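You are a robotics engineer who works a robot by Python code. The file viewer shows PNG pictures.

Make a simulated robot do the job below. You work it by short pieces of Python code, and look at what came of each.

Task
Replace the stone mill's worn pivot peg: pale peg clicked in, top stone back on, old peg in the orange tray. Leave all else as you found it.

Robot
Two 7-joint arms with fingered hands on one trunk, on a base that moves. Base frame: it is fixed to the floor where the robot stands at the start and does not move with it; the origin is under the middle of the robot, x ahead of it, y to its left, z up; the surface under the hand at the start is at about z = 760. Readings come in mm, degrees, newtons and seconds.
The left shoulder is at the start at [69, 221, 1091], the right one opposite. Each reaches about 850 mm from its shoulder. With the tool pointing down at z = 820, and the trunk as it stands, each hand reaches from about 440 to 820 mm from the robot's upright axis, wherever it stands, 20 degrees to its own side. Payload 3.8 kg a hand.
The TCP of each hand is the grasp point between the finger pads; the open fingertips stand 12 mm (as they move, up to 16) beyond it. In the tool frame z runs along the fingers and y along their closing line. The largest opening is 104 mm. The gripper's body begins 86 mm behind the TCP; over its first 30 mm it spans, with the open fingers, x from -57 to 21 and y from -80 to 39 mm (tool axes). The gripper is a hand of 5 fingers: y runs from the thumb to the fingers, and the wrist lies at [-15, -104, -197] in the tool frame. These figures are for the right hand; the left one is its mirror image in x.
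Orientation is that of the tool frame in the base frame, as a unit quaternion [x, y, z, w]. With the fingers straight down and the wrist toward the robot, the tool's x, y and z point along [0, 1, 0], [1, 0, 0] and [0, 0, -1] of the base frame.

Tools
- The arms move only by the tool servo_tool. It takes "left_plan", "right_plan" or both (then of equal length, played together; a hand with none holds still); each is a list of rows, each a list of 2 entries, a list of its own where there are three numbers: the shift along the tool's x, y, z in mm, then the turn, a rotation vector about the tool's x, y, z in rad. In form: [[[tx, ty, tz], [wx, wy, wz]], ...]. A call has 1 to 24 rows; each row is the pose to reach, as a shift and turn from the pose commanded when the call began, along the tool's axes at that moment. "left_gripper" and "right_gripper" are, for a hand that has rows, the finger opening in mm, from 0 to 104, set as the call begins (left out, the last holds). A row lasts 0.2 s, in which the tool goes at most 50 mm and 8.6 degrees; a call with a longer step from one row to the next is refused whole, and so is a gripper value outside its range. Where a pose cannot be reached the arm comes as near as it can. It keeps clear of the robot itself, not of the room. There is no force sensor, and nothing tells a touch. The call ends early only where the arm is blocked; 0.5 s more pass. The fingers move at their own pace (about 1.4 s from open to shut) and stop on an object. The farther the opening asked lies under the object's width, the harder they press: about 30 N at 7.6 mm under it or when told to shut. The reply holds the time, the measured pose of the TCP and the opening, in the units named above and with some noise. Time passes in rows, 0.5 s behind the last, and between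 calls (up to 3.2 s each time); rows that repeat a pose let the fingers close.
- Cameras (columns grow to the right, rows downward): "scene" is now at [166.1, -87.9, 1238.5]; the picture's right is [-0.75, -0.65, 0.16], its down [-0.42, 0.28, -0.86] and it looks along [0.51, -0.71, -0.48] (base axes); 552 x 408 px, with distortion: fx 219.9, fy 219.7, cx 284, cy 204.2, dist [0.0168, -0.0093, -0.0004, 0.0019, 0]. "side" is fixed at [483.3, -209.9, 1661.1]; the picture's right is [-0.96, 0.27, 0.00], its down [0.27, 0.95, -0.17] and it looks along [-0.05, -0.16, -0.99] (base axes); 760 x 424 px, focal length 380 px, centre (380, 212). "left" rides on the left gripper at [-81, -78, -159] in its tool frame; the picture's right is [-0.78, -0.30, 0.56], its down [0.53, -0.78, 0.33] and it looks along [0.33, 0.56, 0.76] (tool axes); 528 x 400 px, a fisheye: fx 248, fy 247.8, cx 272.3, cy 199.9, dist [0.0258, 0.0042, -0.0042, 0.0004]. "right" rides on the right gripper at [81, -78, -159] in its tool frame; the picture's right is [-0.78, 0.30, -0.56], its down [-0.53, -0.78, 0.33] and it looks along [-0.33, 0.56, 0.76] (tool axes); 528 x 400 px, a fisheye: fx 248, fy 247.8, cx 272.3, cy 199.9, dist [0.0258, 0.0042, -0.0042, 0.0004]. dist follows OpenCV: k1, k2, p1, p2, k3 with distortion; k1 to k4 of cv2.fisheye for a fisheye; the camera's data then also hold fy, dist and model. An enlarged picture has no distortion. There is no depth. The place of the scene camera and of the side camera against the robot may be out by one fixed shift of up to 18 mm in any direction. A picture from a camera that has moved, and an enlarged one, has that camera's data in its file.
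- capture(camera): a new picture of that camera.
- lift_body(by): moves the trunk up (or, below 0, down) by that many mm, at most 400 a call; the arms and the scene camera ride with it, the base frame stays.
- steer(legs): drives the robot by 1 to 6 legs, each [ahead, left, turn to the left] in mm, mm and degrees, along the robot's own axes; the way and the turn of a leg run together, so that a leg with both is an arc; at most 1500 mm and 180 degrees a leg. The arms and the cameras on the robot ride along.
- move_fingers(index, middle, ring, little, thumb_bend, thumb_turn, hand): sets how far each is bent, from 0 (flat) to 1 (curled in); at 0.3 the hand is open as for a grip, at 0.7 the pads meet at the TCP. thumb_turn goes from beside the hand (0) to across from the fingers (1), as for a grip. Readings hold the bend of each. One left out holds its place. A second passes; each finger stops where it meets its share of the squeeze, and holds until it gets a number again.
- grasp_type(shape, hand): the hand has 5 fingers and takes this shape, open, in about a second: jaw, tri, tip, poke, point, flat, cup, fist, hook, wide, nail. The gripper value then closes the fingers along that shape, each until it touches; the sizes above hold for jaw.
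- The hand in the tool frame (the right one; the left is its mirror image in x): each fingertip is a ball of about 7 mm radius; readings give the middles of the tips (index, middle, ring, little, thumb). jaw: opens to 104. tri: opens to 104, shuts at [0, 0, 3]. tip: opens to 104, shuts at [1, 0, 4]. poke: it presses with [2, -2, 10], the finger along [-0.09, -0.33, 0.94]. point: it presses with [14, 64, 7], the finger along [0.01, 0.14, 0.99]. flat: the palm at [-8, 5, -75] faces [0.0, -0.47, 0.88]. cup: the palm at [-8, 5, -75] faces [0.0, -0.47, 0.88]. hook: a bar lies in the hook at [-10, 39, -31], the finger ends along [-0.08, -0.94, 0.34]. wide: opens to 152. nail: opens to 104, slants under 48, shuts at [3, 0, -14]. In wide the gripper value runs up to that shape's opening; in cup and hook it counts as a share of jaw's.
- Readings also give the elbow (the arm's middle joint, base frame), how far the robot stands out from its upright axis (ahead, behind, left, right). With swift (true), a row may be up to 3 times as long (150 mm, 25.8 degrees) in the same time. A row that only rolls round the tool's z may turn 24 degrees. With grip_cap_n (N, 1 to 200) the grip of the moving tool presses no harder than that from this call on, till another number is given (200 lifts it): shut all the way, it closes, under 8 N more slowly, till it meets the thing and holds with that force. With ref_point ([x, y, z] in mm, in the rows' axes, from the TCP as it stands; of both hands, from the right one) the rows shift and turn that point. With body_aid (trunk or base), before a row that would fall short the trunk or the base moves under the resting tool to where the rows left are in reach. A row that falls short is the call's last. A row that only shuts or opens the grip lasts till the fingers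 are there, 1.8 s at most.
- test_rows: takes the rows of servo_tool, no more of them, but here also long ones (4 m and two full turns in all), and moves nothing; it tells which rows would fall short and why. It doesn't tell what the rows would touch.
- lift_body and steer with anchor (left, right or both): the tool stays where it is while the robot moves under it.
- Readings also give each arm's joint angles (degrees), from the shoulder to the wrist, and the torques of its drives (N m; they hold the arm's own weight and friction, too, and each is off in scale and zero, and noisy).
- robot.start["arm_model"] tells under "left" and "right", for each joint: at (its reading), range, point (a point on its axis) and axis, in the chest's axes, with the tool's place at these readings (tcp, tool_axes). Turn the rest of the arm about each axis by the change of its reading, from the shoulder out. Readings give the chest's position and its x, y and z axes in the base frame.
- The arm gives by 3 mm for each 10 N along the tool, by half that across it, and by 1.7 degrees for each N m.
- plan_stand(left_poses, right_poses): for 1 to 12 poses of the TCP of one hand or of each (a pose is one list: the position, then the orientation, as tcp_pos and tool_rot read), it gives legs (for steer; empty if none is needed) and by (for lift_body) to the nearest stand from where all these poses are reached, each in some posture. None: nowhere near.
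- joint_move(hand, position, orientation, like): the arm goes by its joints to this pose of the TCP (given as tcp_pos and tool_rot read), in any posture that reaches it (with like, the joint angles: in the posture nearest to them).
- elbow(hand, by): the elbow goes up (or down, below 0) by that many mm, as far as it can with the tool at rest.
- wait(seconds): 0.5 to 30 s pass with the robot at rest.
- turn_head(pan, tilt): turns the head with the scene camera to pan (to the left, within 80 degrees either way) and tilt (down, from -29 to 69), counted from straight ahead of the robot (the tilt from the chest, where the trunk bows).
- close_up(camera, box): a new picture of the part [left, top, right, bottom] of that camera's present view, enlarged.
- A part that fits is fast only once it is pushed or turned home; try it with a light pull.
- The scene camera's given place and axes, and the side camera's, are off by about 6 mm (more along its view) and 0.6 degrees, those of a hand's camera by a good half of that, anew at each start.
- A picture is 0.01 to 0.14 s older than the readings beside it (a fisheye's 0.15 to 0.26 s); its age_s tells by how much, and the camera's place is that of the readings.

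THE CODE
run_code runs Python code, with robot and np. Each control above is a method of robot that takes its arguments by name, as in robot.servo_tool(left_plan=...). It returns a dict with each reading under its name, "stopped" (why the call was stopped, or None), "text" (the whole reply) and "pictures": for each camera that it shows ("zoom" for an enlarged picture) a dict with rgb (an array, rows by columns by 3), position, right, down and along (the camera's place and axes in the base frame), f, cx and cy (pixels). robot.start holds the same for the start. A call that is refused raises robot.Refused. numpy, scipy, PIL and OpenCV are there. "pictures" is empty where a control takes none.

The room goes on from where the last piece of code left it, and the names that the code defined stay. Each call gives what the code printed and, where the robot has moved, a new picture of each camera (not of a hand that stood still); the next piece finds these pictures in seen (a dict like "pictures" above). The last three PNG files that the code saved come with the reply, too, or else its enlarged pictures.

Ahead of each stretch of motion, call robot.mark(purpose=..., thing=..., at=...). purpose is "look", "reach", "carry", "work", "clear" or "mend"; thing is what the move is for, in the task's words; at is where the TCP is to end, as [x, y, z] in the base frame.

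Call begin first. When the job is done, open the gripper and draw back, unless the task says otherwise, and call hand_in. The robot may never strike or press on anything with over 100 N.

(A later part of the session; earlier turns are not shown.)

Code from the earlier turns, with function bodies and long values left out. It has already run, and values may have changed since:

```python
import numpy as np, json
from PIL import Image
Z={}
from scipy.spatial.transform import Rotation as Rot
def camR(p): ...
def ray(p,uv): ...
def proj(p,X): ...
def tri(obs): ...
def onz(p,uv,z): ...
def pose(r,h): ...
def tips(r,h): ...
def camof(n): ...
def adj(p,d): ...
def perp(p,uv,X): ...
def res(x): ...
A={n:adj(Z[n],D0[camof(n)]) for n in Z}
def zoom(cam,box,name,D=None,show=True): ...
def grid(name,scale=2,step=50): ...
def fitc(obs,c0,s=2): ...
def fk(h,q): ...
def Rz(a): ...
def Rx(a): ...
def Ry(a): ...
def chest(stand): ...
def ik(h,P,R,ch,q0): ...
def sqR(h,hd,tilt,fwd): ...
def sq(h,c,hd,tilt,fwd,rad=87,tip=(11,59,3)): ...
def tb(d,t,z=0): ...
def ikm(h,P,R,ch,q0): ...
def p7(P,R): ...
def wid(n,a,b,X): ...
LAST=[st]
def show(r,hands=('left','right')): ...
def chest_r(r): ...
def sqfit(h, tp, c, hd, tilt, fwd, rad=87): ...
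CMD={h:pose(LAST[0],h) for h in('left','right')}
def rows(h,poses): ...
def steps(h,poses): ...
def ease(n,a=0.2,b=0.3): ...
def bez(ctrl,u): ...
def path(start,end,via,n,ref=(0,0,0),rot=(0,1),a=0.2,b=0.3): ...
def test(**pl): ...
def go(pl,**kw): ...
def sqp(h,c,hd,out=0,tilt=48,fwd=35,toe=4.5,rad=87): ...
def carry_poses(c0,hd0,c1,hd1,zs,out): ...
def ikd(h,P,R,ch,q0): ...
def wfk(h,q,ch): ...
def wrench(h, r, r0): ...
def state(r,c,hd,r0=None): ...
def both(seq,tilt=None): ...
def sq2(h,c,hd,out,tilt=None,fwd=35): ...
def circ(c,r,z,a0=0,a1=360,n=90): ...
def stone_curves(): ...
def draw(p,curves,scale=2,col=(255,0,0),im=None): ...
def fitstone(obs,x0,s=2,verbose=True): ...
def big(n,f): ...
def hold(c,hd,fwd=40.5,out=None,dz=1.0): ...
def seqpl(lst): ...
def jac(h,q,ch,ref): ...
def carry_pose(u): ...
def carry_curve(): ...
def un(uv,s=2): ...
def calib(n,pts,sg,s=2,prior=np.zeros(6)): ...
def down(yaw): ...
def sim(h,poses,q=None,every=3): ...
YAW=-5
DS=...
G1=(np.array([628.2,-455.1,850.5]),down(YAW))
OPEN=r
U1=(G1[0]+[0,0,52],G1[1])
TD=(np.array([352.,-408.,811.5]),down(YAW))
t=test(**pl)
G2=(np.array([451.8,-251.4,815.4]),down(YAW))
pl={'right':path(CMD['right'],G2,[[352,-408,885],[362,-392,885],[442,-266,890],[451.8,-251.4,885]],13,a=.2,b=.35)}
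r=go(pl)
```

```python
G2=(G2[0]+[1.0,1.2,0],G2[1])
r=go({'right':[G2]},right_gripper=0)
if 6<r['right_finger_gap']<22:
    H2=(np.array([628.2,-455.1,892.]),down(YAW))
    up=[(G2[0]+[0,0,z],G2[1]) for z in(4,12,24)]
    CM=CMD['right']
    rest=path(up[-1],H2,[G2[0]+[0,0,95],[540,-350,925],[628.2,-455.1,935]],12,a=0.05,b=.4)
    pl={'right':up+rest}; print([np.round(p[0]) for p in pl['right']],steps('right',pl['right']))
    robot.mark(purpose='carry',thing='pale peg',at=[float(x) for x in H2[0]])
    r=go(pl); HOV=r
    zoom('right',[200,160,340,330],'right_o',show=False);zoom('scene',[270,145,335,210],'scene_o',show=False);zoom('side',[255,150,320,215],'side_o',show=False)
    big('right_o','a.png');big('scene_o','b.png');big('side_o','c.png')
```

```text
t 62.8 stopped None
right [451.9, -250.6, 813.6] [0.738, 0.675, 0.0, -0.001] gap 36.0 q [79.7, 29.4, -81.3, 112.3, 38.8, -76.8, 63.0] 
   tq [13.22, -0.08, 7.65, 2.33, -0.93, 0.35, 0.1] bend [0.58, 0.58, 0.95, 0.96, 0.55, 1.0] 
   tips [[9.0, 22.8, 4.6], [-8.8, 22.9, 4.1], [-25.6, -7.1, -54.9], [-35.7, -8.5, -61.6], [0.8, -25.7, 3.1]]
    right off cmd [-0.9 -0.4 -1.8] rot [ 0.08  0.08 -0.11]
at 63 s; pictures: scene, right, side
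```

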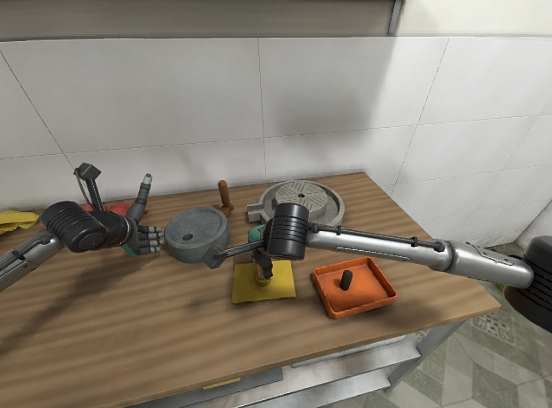

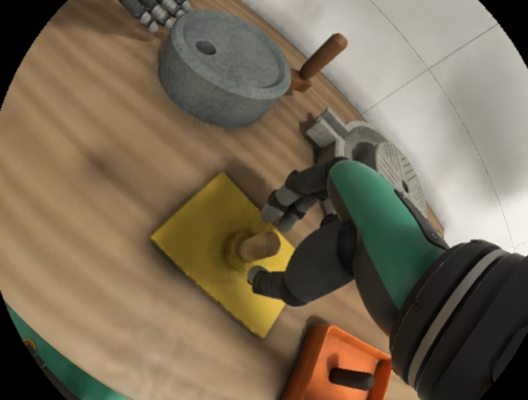

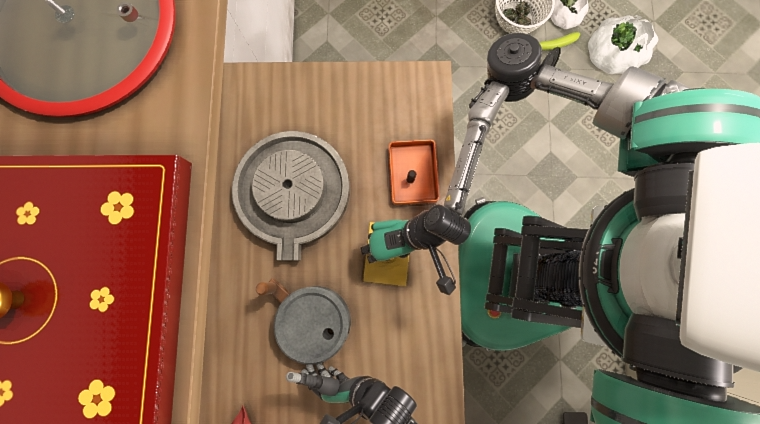

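```python
r=go({'right':[G2]},right_gripper=0)
if 6<r['right_finger_gap']<22:
    H2=(np.array([628.2,-455.1,892.]),down(YAW))
    up=[(G2[0]+[0,0,z],G2[1]) for z in(4,12,24)]
    rest=path(up[-1],H2,[G2[0]+[0,0,95],[540,-350,925],[628.2,-455.1,935]],12,a=0.05,b=.4)
    pl={'right':up+rest}; print([np.round(p[0]) for p in pl['right']],steps('right',pl['right']))
    robot.mark(purpose='carry',thing='pale peg',at=[float(x) for x in H2[0]])
    r=go(pl); HOV=r
    zoom('right',[200,160,340,330],'right_o',show=False);zoom('scene',[270,145,335,210],'scene_o',show=False);zoom('side',[255,150,320,215],'side_o',show=False)
    big('right_o','a.png');big('scene_o','b.png');big('side_o','c.png')
```

```text
t 64.1 stopped None
right [451.8, -250.6, 813.5] [0.738, 0.675, 0.0, -0.001] gap 12.2 q [79.7, 29.4, -81.3, 112.3, 38.8, -76.8, 63.0] 
   tq [13.12, 0.78, 8.0, 2.1, -0.94, 0.38, 0.07] bend [0.67, 0.68, 0.97, 0.98, 0.63, 1.0] 
   tips [[8.5, 10.8, 3.8], [-10.1, 9.6, 3.5], [-24.9, -6.5, -57.7], [-37.2, -7.4, -63.3], [-0.5, -17.6, 3.7]]
    right off cmd [-1.  -0.4 -1.9] rot [ 0.08  0.08 -0.11]
[array([ 453., -250.,  819.]), array([ 453., -250.,  827.]), array([ 453., -250.,  839.]), array([ 457., -255.,  862.]), array([ 472., -273.,  885.]), array([ 492., -296.,  900.]), array([ 513., -320.,  909.]), array([ 535., -346.,  915.]), array([ 557., -371.,  919.]), array([ 579., -397.,  920.]), array([ 599., -421.,  918.]), array([ 615., -439.,  913.]), array([ 625., -451.,  904.]), array([ 628., -455.,  895.]), array([ 628., -455.,  892.])] (np.float64(33.8), np.float64(0.0))
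t 67.6 stopped None
right [629.5, -455.0, 890.5] [0.737, 0.676, 0.0, 0.0] gap 5.9 q [91.7, 16.3, -68.0, 51.4, 62.5, -62.1, 12.8] 
   tq [18.68, 1.07, 6.23, 2.59, -0.51, 0.79, 0.08] bend [0.74, 0.71, 1.0, 1.0, 0.67, 1.0] 
   tips [[5.8, -2.3, -0.7], [-9.2, 6.4, 1.9], [-25.2, -4.2, -66.8], [-37.1, -5.5, -69.8], [-5.1, -4.4, -0.9]]
    right off cmd [ 1.3  0.1 -1.5] rot [0.   0.   0.06]
at 68 s; pictures: scene, right, side, a.png, b.png, c.png
```

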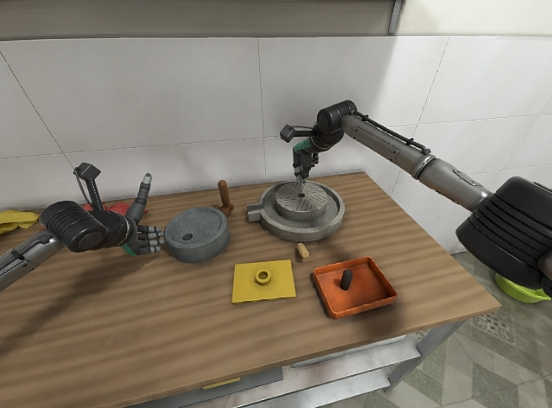

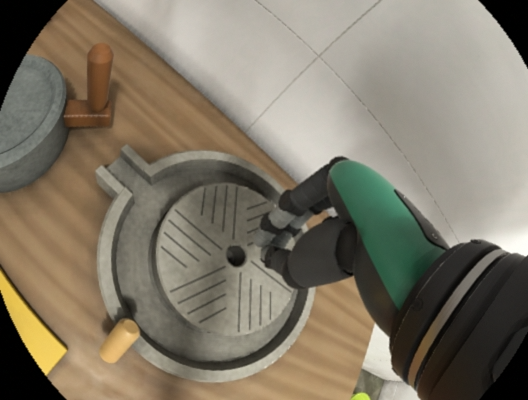

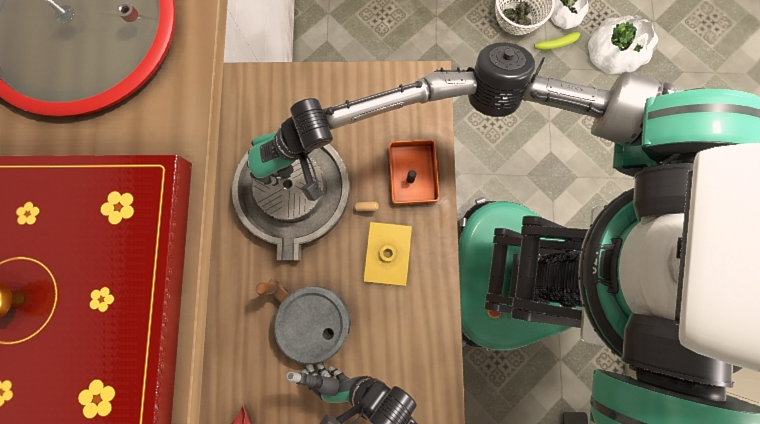

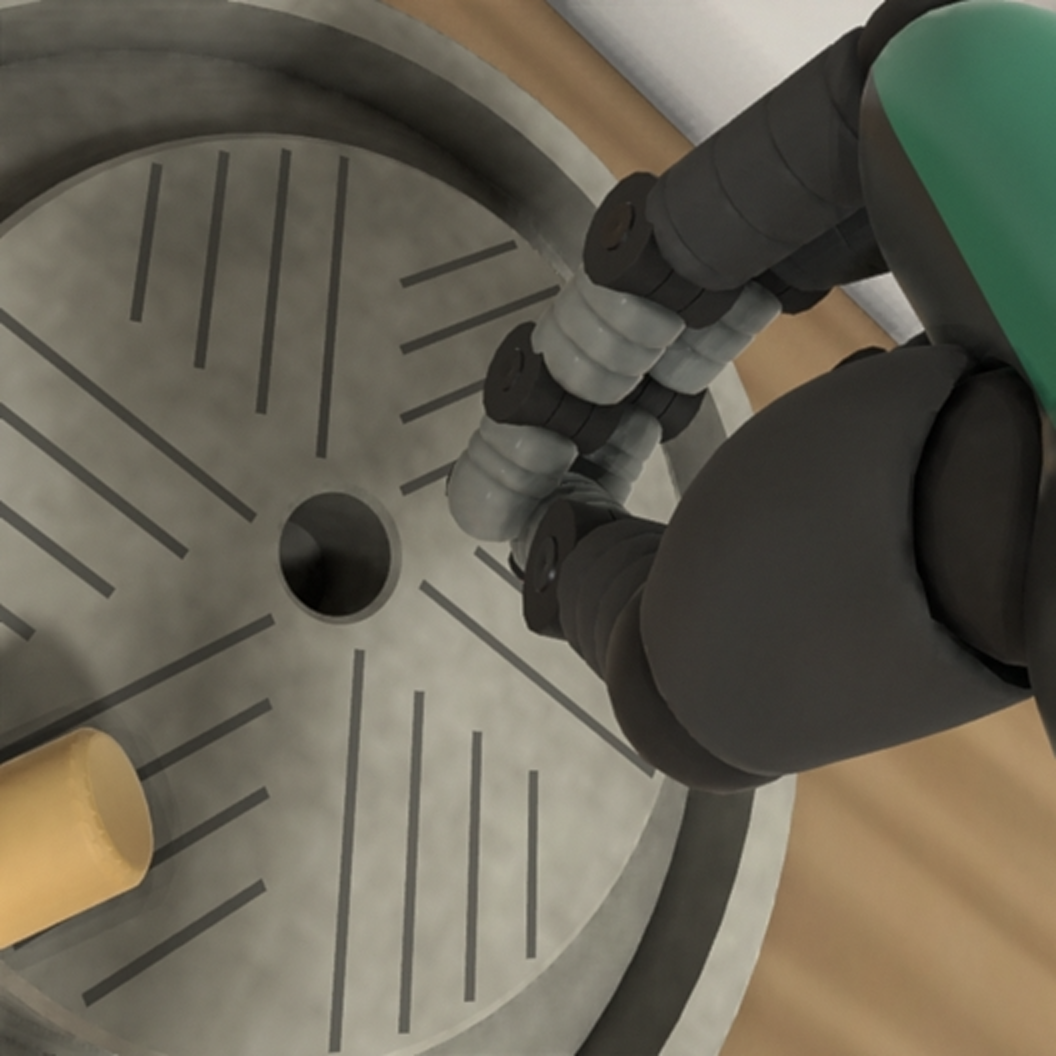

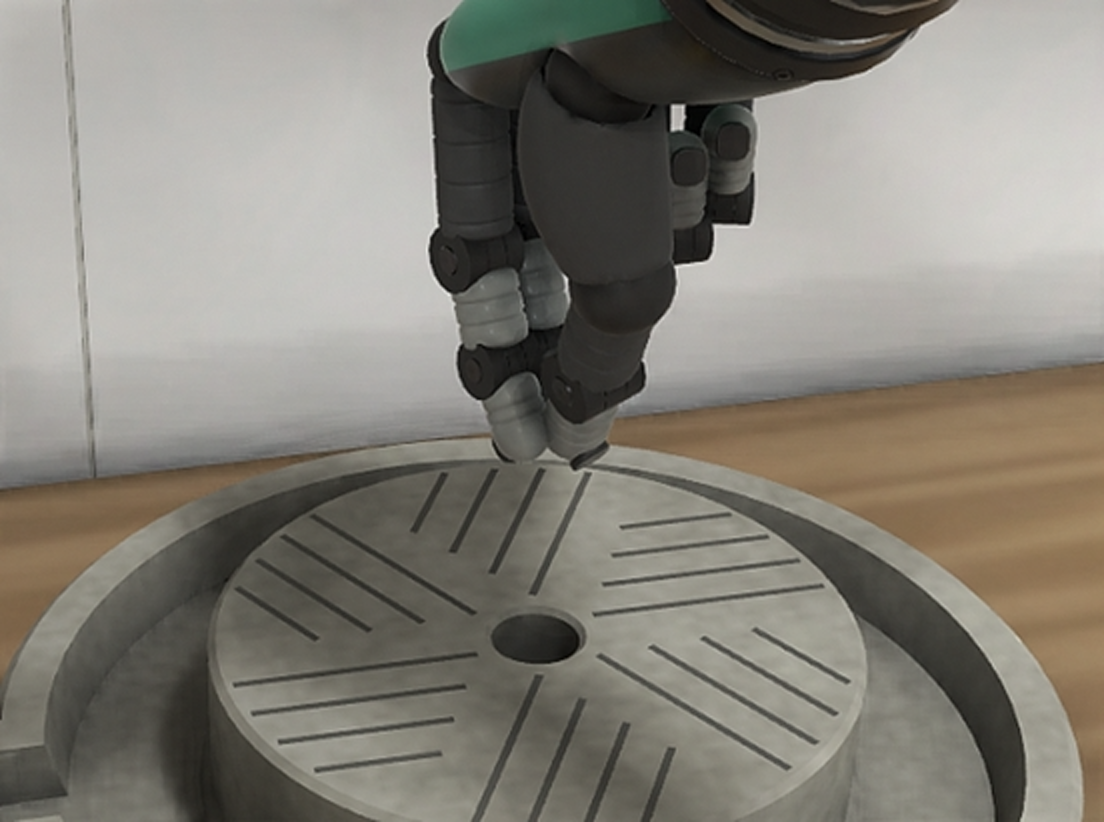

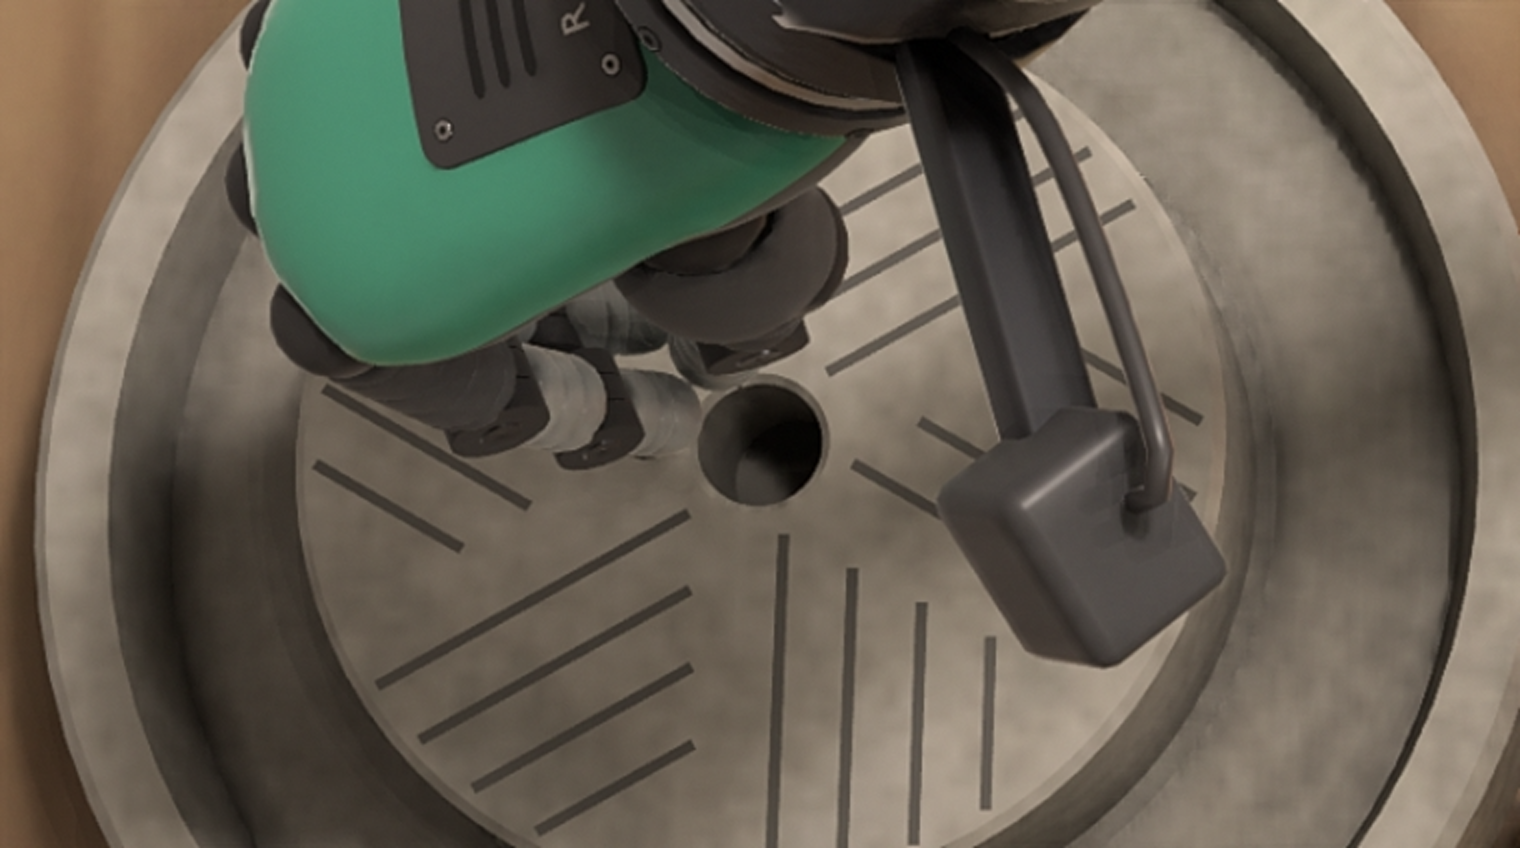

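```python
for c in('side','scene','right'):
    rr=robot.capture(camera=c); Z[c+'_m']=rr['pictures'][c]; Image.fromarray(rr['pictures'][c]['rgb']).save(c+'_m.png'); print(rr.get('time_s'))
```

```text
None
None
None
at 69 s; pictures: side_m.png, scene_m.png, right_m.png
```

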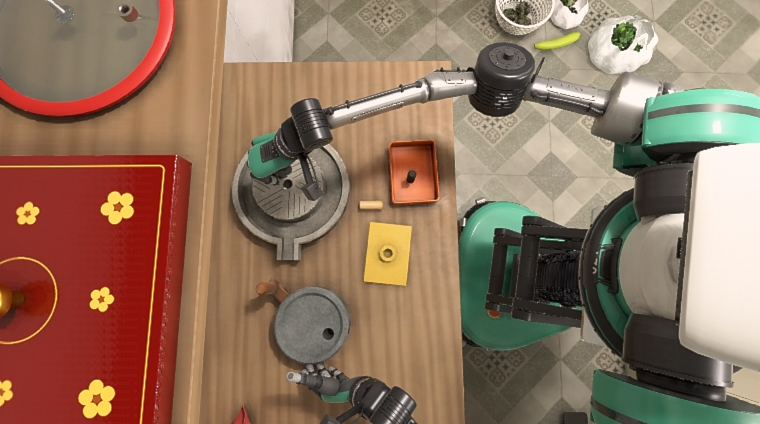

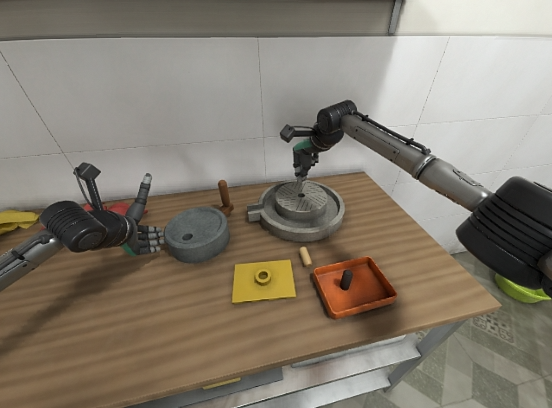

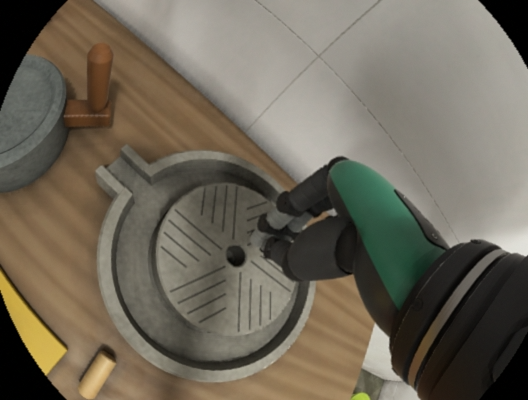

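```python
zoom('side',[335,175,410,235],'side_p',show=False);zoom('scene',[280,232,335,282],'scene_p',show=False);zoom('right',[60,330,140,400],'right_p',show=False)
big('side_p','a.png');big('scene_p','b.png');big('right_p','c.png')
```

```text
at 69 s; pictures: a.png, b.png, c.png
```

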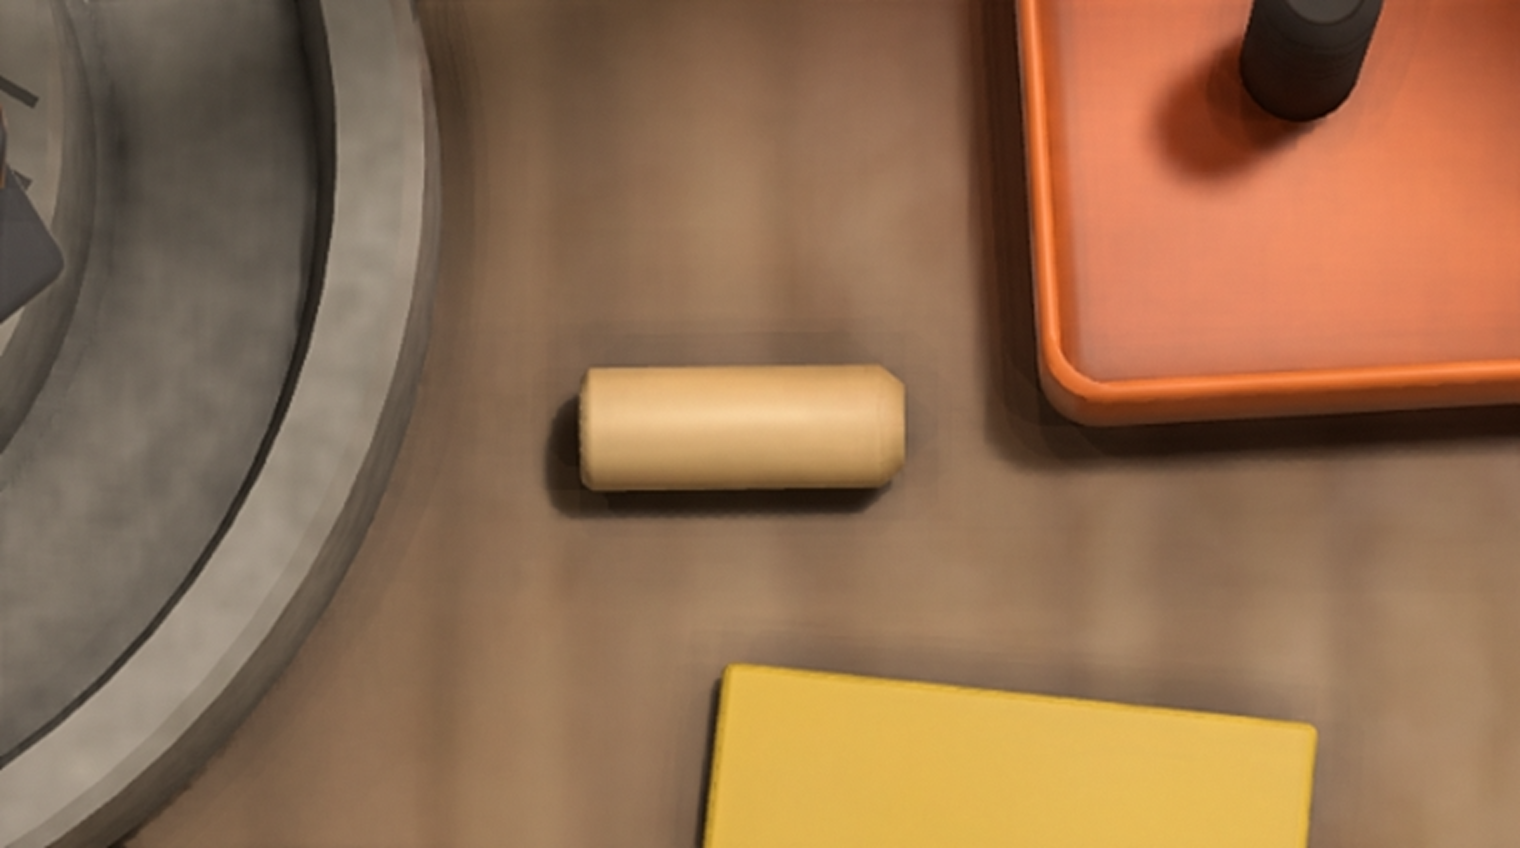

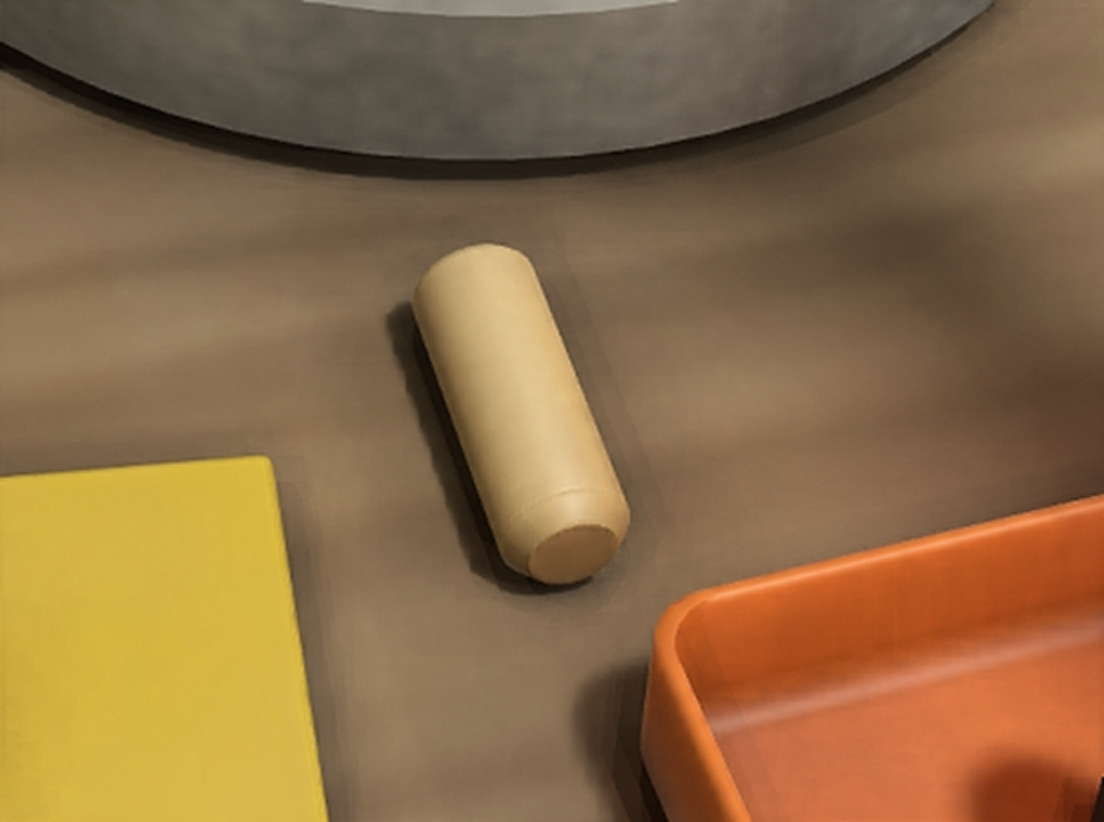

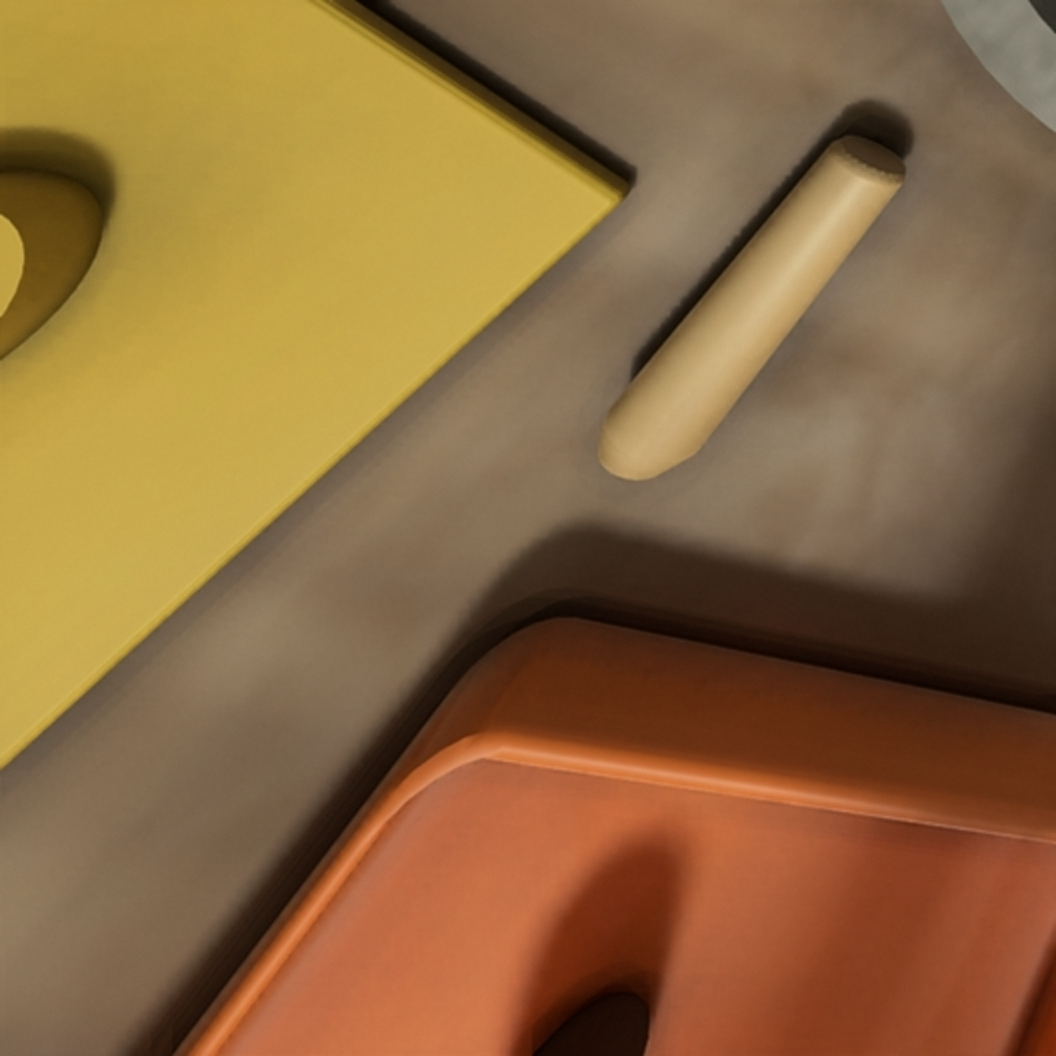

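```python
DS=calib('scene_p',[('matA',(268,459))],(1,.1),prior=DS)
TOPF,e=tri([(A['side_p'],un((904,427))),(A['scene_p'],un((573,553)))]); print('top face',TOPF,e)
ZP=771.0
a1=onz(A['side_p'],un((880,426.5)),ZP); a0=onz(A['side_p'],un((590,429.5)),ZP); AX=(a1-a0)/np.linalg.norm(a1-a0)
E1=onz(A['side_p'],un((904,426.3)),ZP);E0=onz(A['side_p'],un((581,429.6)),ZP); print(E1,E0,np.linalg.norm(E1-E0),AX)
PHI=57; UZ=np.array([0,0,1.])
def pickR(phi):
    p=np.radians(phi); z=-AX*np.cos(p)-UZ*np.sin(p); x=AX*np.sin(p)-UZ*np.cos(p); return np.array([x,np.cross(z,x),z]).T
def insR(phi,hh):
    p=np.radians(phi); h=Rz(hh)@[1,0,0]; z=h*np.sin(p)-UZ*np.cos(p); x=UZ*np.sin(p)+h*np.cos(p); return np.array([x,np.cross(z,x),z]).T
PINCH=np.array([1,0,4.]); OFFW=np.array([-1,1.5,2.])
GP=E1-AX*15
RP=pickR(PHI); PICK=(GP-OFFW-RP@PINCH,RP); HOVP=(PICK[0]+[0,0,22],RP)
ch=chest_r(LAST[0])
p1=path(CMD['right'],HOVP,[[610,-450,930],[450,-375,900]],17,a=.15,b=.35); print(steps('right',p1)); q=sim('right',p1+[PICK])
RI=insR(PHI,60); INS=(np.array([628.1,-453.8,832.5+39+8])-OFFW-RI@PINCH,RI)
p2=path(PICK,INS,[PICK[0]+[0,0,130],[560,-420,960],INS[0]+[0,0,60]],22,rot=(.12,.95),a=.15,b=.25); q=sim('right',p2,q)
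print(np.degrees(Rot.from_matrix(RP.T@RI).magnitude()))
for P,R in p2[::2]: print('tcp',np.round(P),'cam',np.round(P+R@[81,-78,-159]),'little',np.round(P+R@[-50,10,-45]),'pegbottom',np.round(P+R@(PINCH+RP.T@(-AX*39))))
p3=[(np.array([628.1,-453.8,832.5+39-15-8*u])-OFFW-insR(PHI*(1-u),60)@PINCH,insR(PHI*(1-u),60)) for u in np.linspace(0,1,9)]; q=sim('right',p3,q,2)
```

```text
scene_p adj [-11.41   3.87   1.65   0.22  -0.33  -0.09] max res mm 0.012382764186583017
top face [ 433.33 -362.43  772.55] [0.2, 0.2]
[ 433.3  -362.64  771.  ] [ 485.53 -376.31  771.  ] 53.99378512855778 [-0.97  0.25  0.  ]
(np.float64(20.4), np.float64(6.7))
0 [ 626. -454.  895.] [ 92.  17. -68.  53.  63. -62.  12.] 0.0 elbow [ 193. -473. 1051.]
3 [ 581. -435.  908.] [ 88.  30. -67.  76.  65. -61.   4.] 0.0 elbow [ 147. -518. 1038.]
6 [ 527. -410.  895.] [ 83.  41. -68.  95.  68. -56.  -9.] 0.0 elbow [  95. -550. 1024.]
9 [ 480. -387.  865.] [ 78.  50. -69. 106.  73. -49. -28.] 0.0 elbow [  51. -566. 1014.]
12 [ 452. -371.  822.] [ 72.  54. -71. 110.  79. -43. -52.] 0.0 elbow [  27. -569. 1003.]
15 [ 448. -368.  797.] [ 70.  53. -72. 108.  84. -41. -66.] 0.0 elbow [  24. -567.  994.]
17 [ 448. -368.  773.] [ 68.  52. -73. 106.  84. -39. -69.] 0.0 elbow [  25. -564.  986.]
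0 [ 448. -368.  776.] [ 68.  53. -73. 106.  84. -39. -68.] 0.0 elbow [  25. -564.  987.]
3 [ 452. -370.  815.] [ 72.  53. -71. 107.  86. -43. -65.] 0.0 elbow [  27. -568. 1000.]
6 [ 473. -380.  865.] [ 74.  52. -66. 102.  96. -43. -47.] 0.0 elbow [  35. -568. 1007.]
9 [ 507. -397.  903.] [ 76.  49. -64.  93. 101. -42. -28.] 0.0 elbow [  53. -564. 1011.]
12 [ 552. -419.  925.] [ 79.  44. -64.  82. 103. -40.  -7.] 0.0 elbow [  78. -555. 1014.]
15 [ 599. -444.  924.] [ 81.  38. -65.  70. 104. -36.  13.] 0.0 elbow [ 106. -540. 1013.]
18 [ 625. -458.  894.] [ 80.  34. -68.  63. 103. -30.  31.] 0.0 elbow [ 120. -528. 1004.]
21 [ 627. -459.  879.] [ 78.  33. -67.  61. 105. -30.  28.] 0.0 elbow [ 123. -523.  996.]
129.22571319062183
tcp [ 448. -368.  776.] cam [ 278. -404.  865.] little [ 467. -362.  841.] pegbottom [ 487. -378.  772.]
tcp [ 449. -368.  798.] cam [ 280. -405.  887.] little [ 468. -363.  863.] pegbottom [ 488. -379.  794.]
tcp [ 457. -372.  833.] cam [ 290. -401.  927.] little [ 480. -378.  896.] pegbottom [ 495. -386.  825.]
tcp [ 473. -380.  865.] cam [ 310. -399.  969.] little [ 499. -404.  922.] pegbottom [ 506. -398.  850.]
tcp [ 495. -390.  892.] cam [ 339. -403. 1008.] little [ 519. -432.  940.] pegbottom [ 522. -410.  870.]
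tcp [ 521. -403.  912.] cam [ 374. -415. 1040.] little [ 540. -458.  948.] pegbottom [ 543. -423.  884.]
tcp [ 552. -419.  925.] cam [ 415. -432. 1063.] little [ 562. -483.  946.] pegbottom [ 567. -434.  891.]
tcp [ 584. -435.  928.] cam [ 457. -455. 1075.] little [ 582. -503.  934.] pegbottom [ 593. -445.  890.]
tcp [ 613. -451.  915.] cam [ 495. -481. 1068.] little [ 599. -517.  907.] pegbottom [ 617. -453.  875.]
tcp [ 625. -458.  894.] cam [ 513. -496. 1048.] little [ 602. -519.  876.] pegbottom [ 627. -454.  853.]
tcp [ 627. -459.  880.] cam [ 515. -497. 1035.] little [ 603. -520.  863.] pegbottom [ 629. -455.  840.]
0 [ 627. -459.  856.] [ 76.  31. -66.  58. 106. -29.  24.] 0.0 elbow [ 125. -517.  985.]
2 [ 627. -458.  855.] [ 85.  32. -77.  61.  89. -33.  41.] 0.0 elbow [ 137. -522. 1020.]
4 [ 628. -458.  854.] [ 92.  28. -85.  61.  76. -41.  50.] 0.0 elbow [ 156. -513. 1046.]
6 [ 628. -457.  852.] [ 97.  22. -90.  58.  69. -50.  53.] 0.0 elbow [ 179. -492. 1066.]
8 [ 629. -456.  850.] [100.  14. -95.  52.  64. -59.  52.] 0.0 elbow [ 206. -460. 1079.]
at 69 s; pictures: none, as the robot has not moved
```

```python
GP[2]=772.0
PICK=(GP-OFFW-RP@PINCH,RP); HOVP=(PICK[0]+[0,0,22],RP)
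robot.mark(purpose='mend',thing='pale peg',at=[float(x) for x in PICK[0]])
r=robot.grasp_type(shape='tip',hand='right')
pl={'right':path(CMD['right'],HOVP,[[610,-450,930],[450,-375,900]],15,a=.15,b=.35)}
t=test(**pl)
if 'every row is in reach' in t['text']:
    r=go(pl,right_gripper=42)
    zoom('right',[190,150,340,330],'right_o',show=False);zoom('scene',[270,215,350,295],'scene_o',show=False);zoom('side',[335,165,420,245],'side_o',show=False)
    big('right_o','a.png');big('scene_o','b.png');big('side_o','c.png')
```

```text
right max step (np.float64(23.1), np.float64(7.6))
every row is in reach
right fingertips at the last pose, as now bent (base frame): [[463.0, -312.0, 794.0], [429.0, -368.0, 839.0], [435.0, -373.0, 858.0], [441.0, -375.0, 869.0], [434.0, -423.0, 794.0]]
t 73.0 stopped None
right [446.0, -367.9, 795.5] [0.122, 0.951, -0.037, 0.281] gap 40.7 q [71.1, 53.6, -74.0, 107.8, 84.8, -40.4, -66.8] 
   tq [11.86, 2.67, 8.27, 1.95, 0.03, 0.83, 0.07] bend [0.53, 0.93, 0.95, 0.96, 0.54, 1.0] 
   tips [[-0.5, 28.1, 3.5], [-8.7, -4.9, -46.7], [-25.7, -6.7, -54.6], [-36.7, -8.8, -61.3], [0.1, -28.7, 3.6]]
    right off cmd [-1.51 -0.3  -0.4 ] rot [-0.08  0.09 -0.  ]
at 73 s; pictures: scene, right, side, a.png, b.png, c.png
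```

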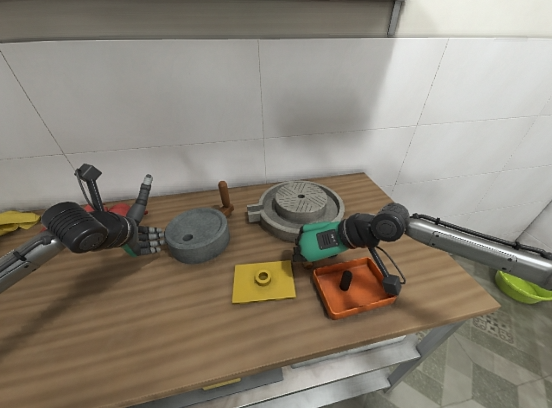

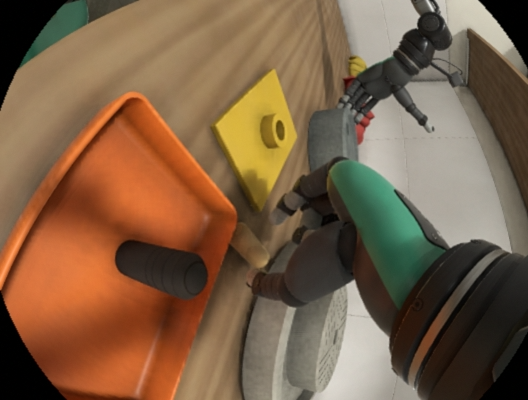

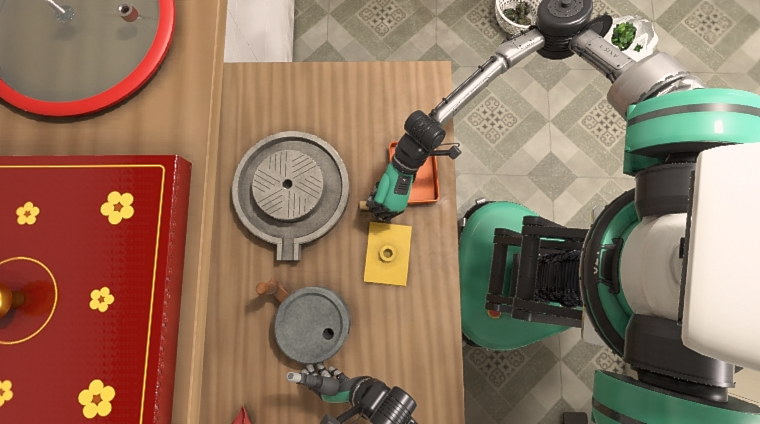

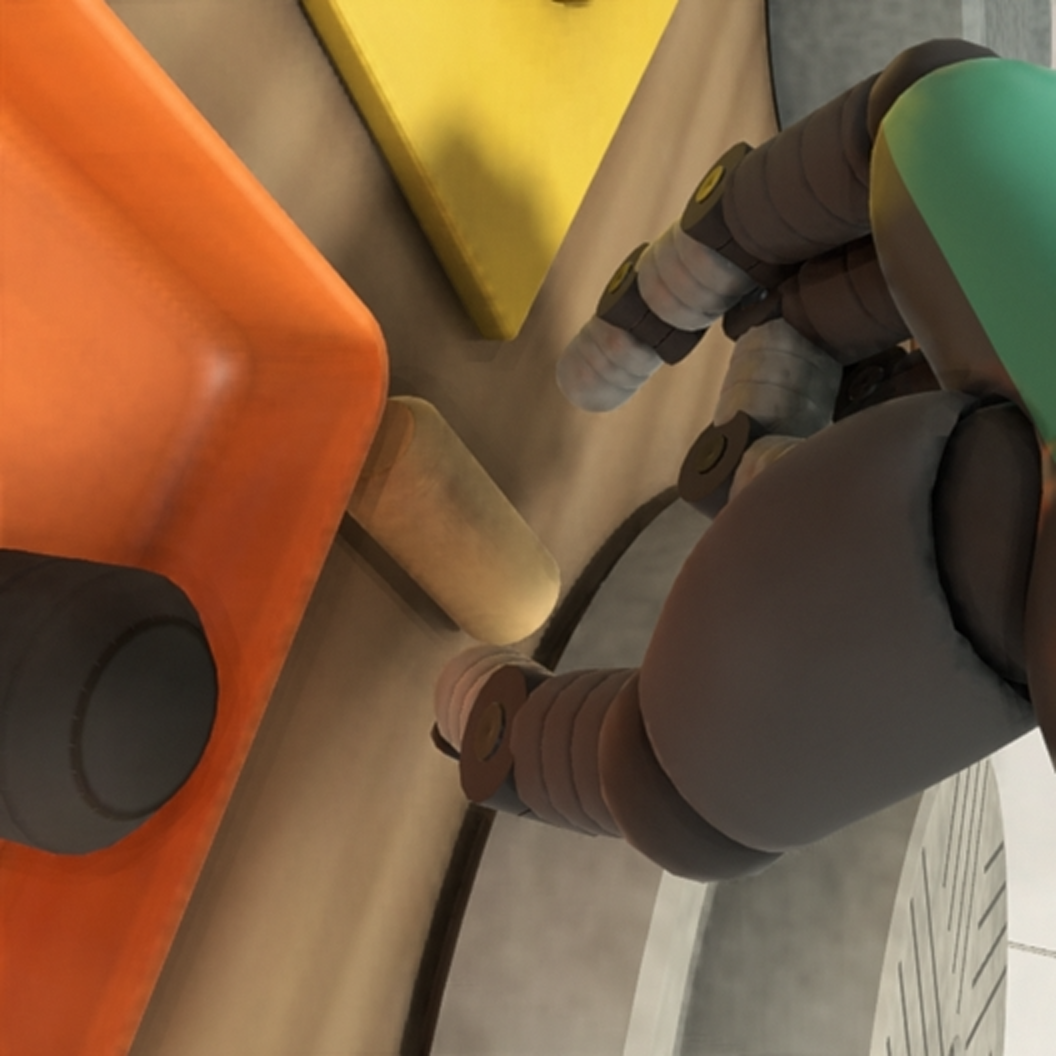

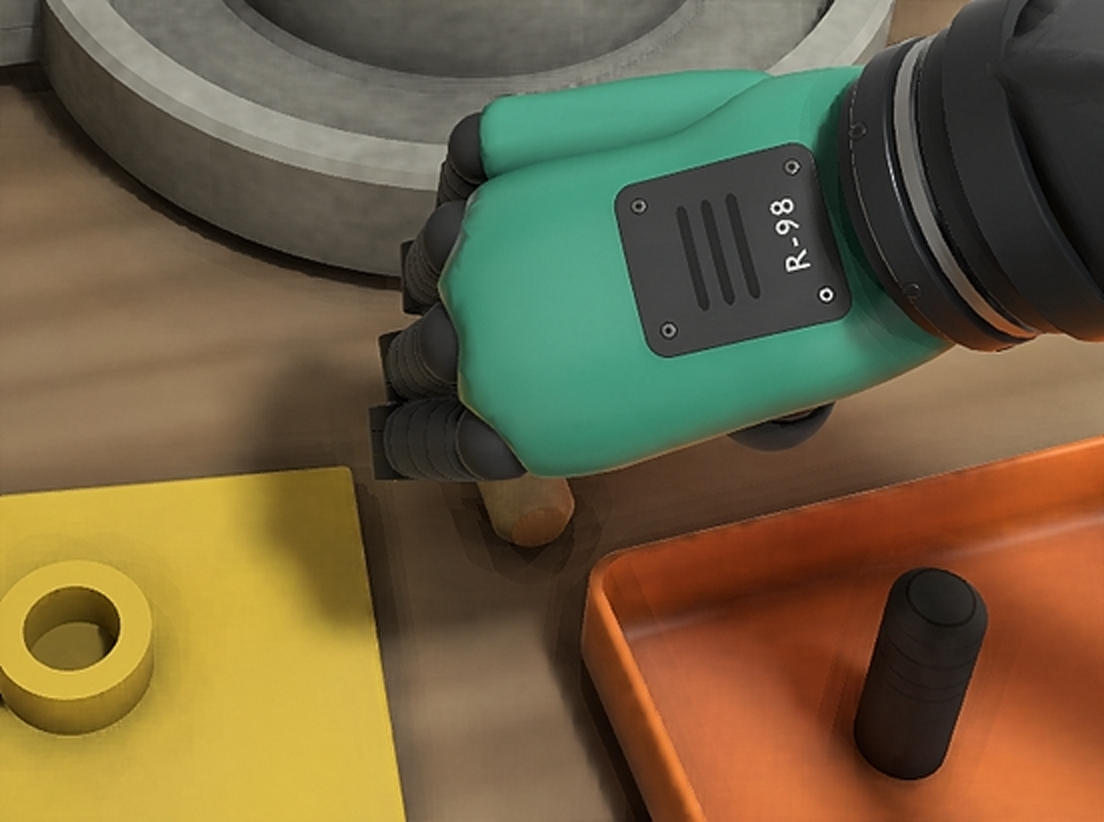

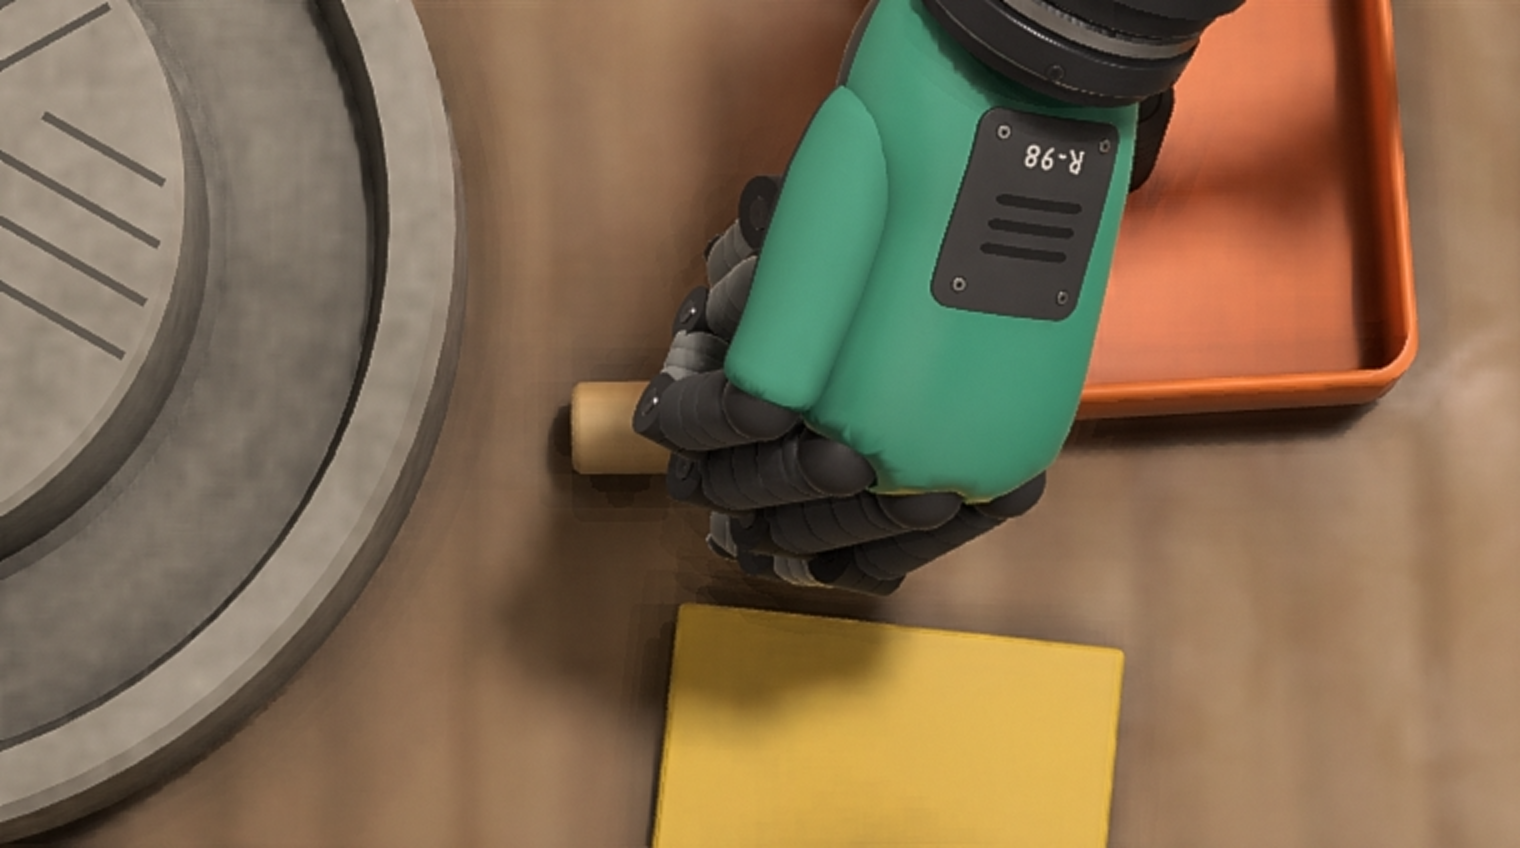

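```python
zoom('right',[200,55,320,215],'right_q',show=False); big('right_q','a.png')
DS=calib('scene_o',[('matA',(347,467)),(np.array([451.94,-250.0,783.3]),(72,629)),(TOPF,(540,526))],(1.5,.15),prior=DS)
OLDTOP=onz(A['scene_o'],un((941,597)),819); print(OLDTOP)
```

```text
scene_o adj [-10.5    3.38   0.54   0.28  -0.33  -0.18] max res mm 0.3969437025697573
[ 351.81 -406.07  819.  ]
at 73 s; pictures: a.png
```

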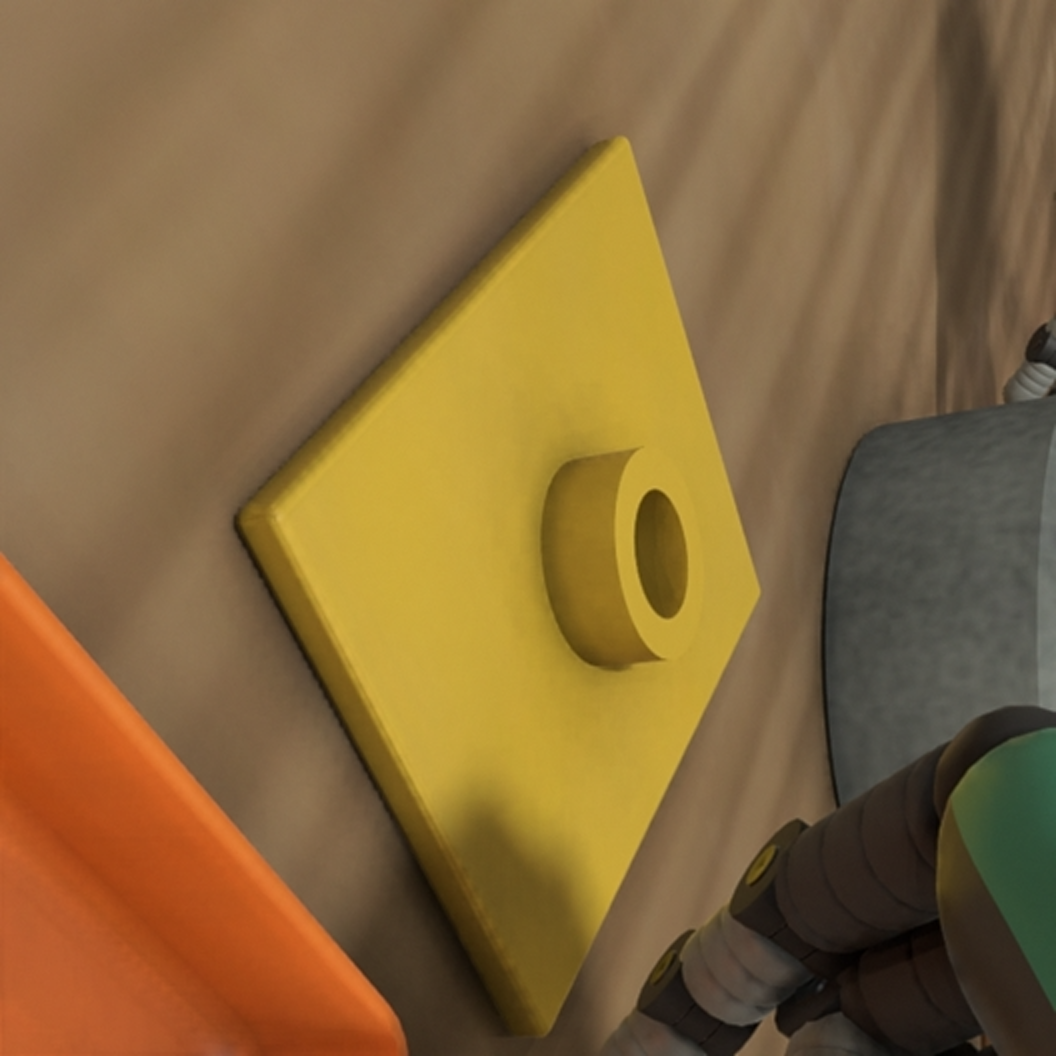

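```python
COL=np.array([451.94,-250.0,783.3])
DR2=calib('right_q',[('matA',(544,1034)),('matB',(759,593)),('matC',(624,137)),('matD',(270,516)),(COL,(662,553))],(4,.2))
A['right_o']=adj(Z['right_o'],DR2)
print('old top pred',proj(A['right_o'],OLDTOP)*2,'seen 148,718')
T=tips(LAST[0],'right')
P,R=pose(LAST[0],'right')
for i,uv in[(0,(597,373)),(4,(476,700))]:
    o,d=ray(A['right_o'],un(uv)); X=o+d*np.linalg.norm(T[i]-Z['right_o']['position']+R@[0.4,0.8,-3.2]*-1)
    print(i,X,X-T[i],'rel GP (back,left,up)',(X-GP)@AX,(X-GP)@np.cross(AX,UZ),(X-GP)[2])
im=draw(A['right_o'],[np.array([E0+(E1-E0)*u+[0,0,1] for u in np.linspace(0,1,12)])]+[np.array([E+[0,0,1]+10*(np.cos(a)*UZ+np.sin(a)*np.cross(AX,UZ)) for a in np.linspace(0,6.28,30)]) for E in(E0+AX*1.5,E1-AX*4)])
Image.fromarray(im).save('a.png')
```

```text
right_q adj [-1.21 -1.37  3.98  0.58  0.22 -0.51] max res mm 0.8475496806130566
old top pred [[142.44 701.28]] seen 148,718
0 [ 456.55 -343.17  795.98] [ 1.2  -1.86  3.19] rel GP (back,left,up) -2.573945541650494 24.722113548004838 23.97772400356928
4 [ 441.56 -397.13  794.84] [ 1.   -0.99  2.37] rel GP (back,left,up) -1.711395553511075 -31.278447445040065 22.841712259913265
at 73 s; pictures: a.png
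```

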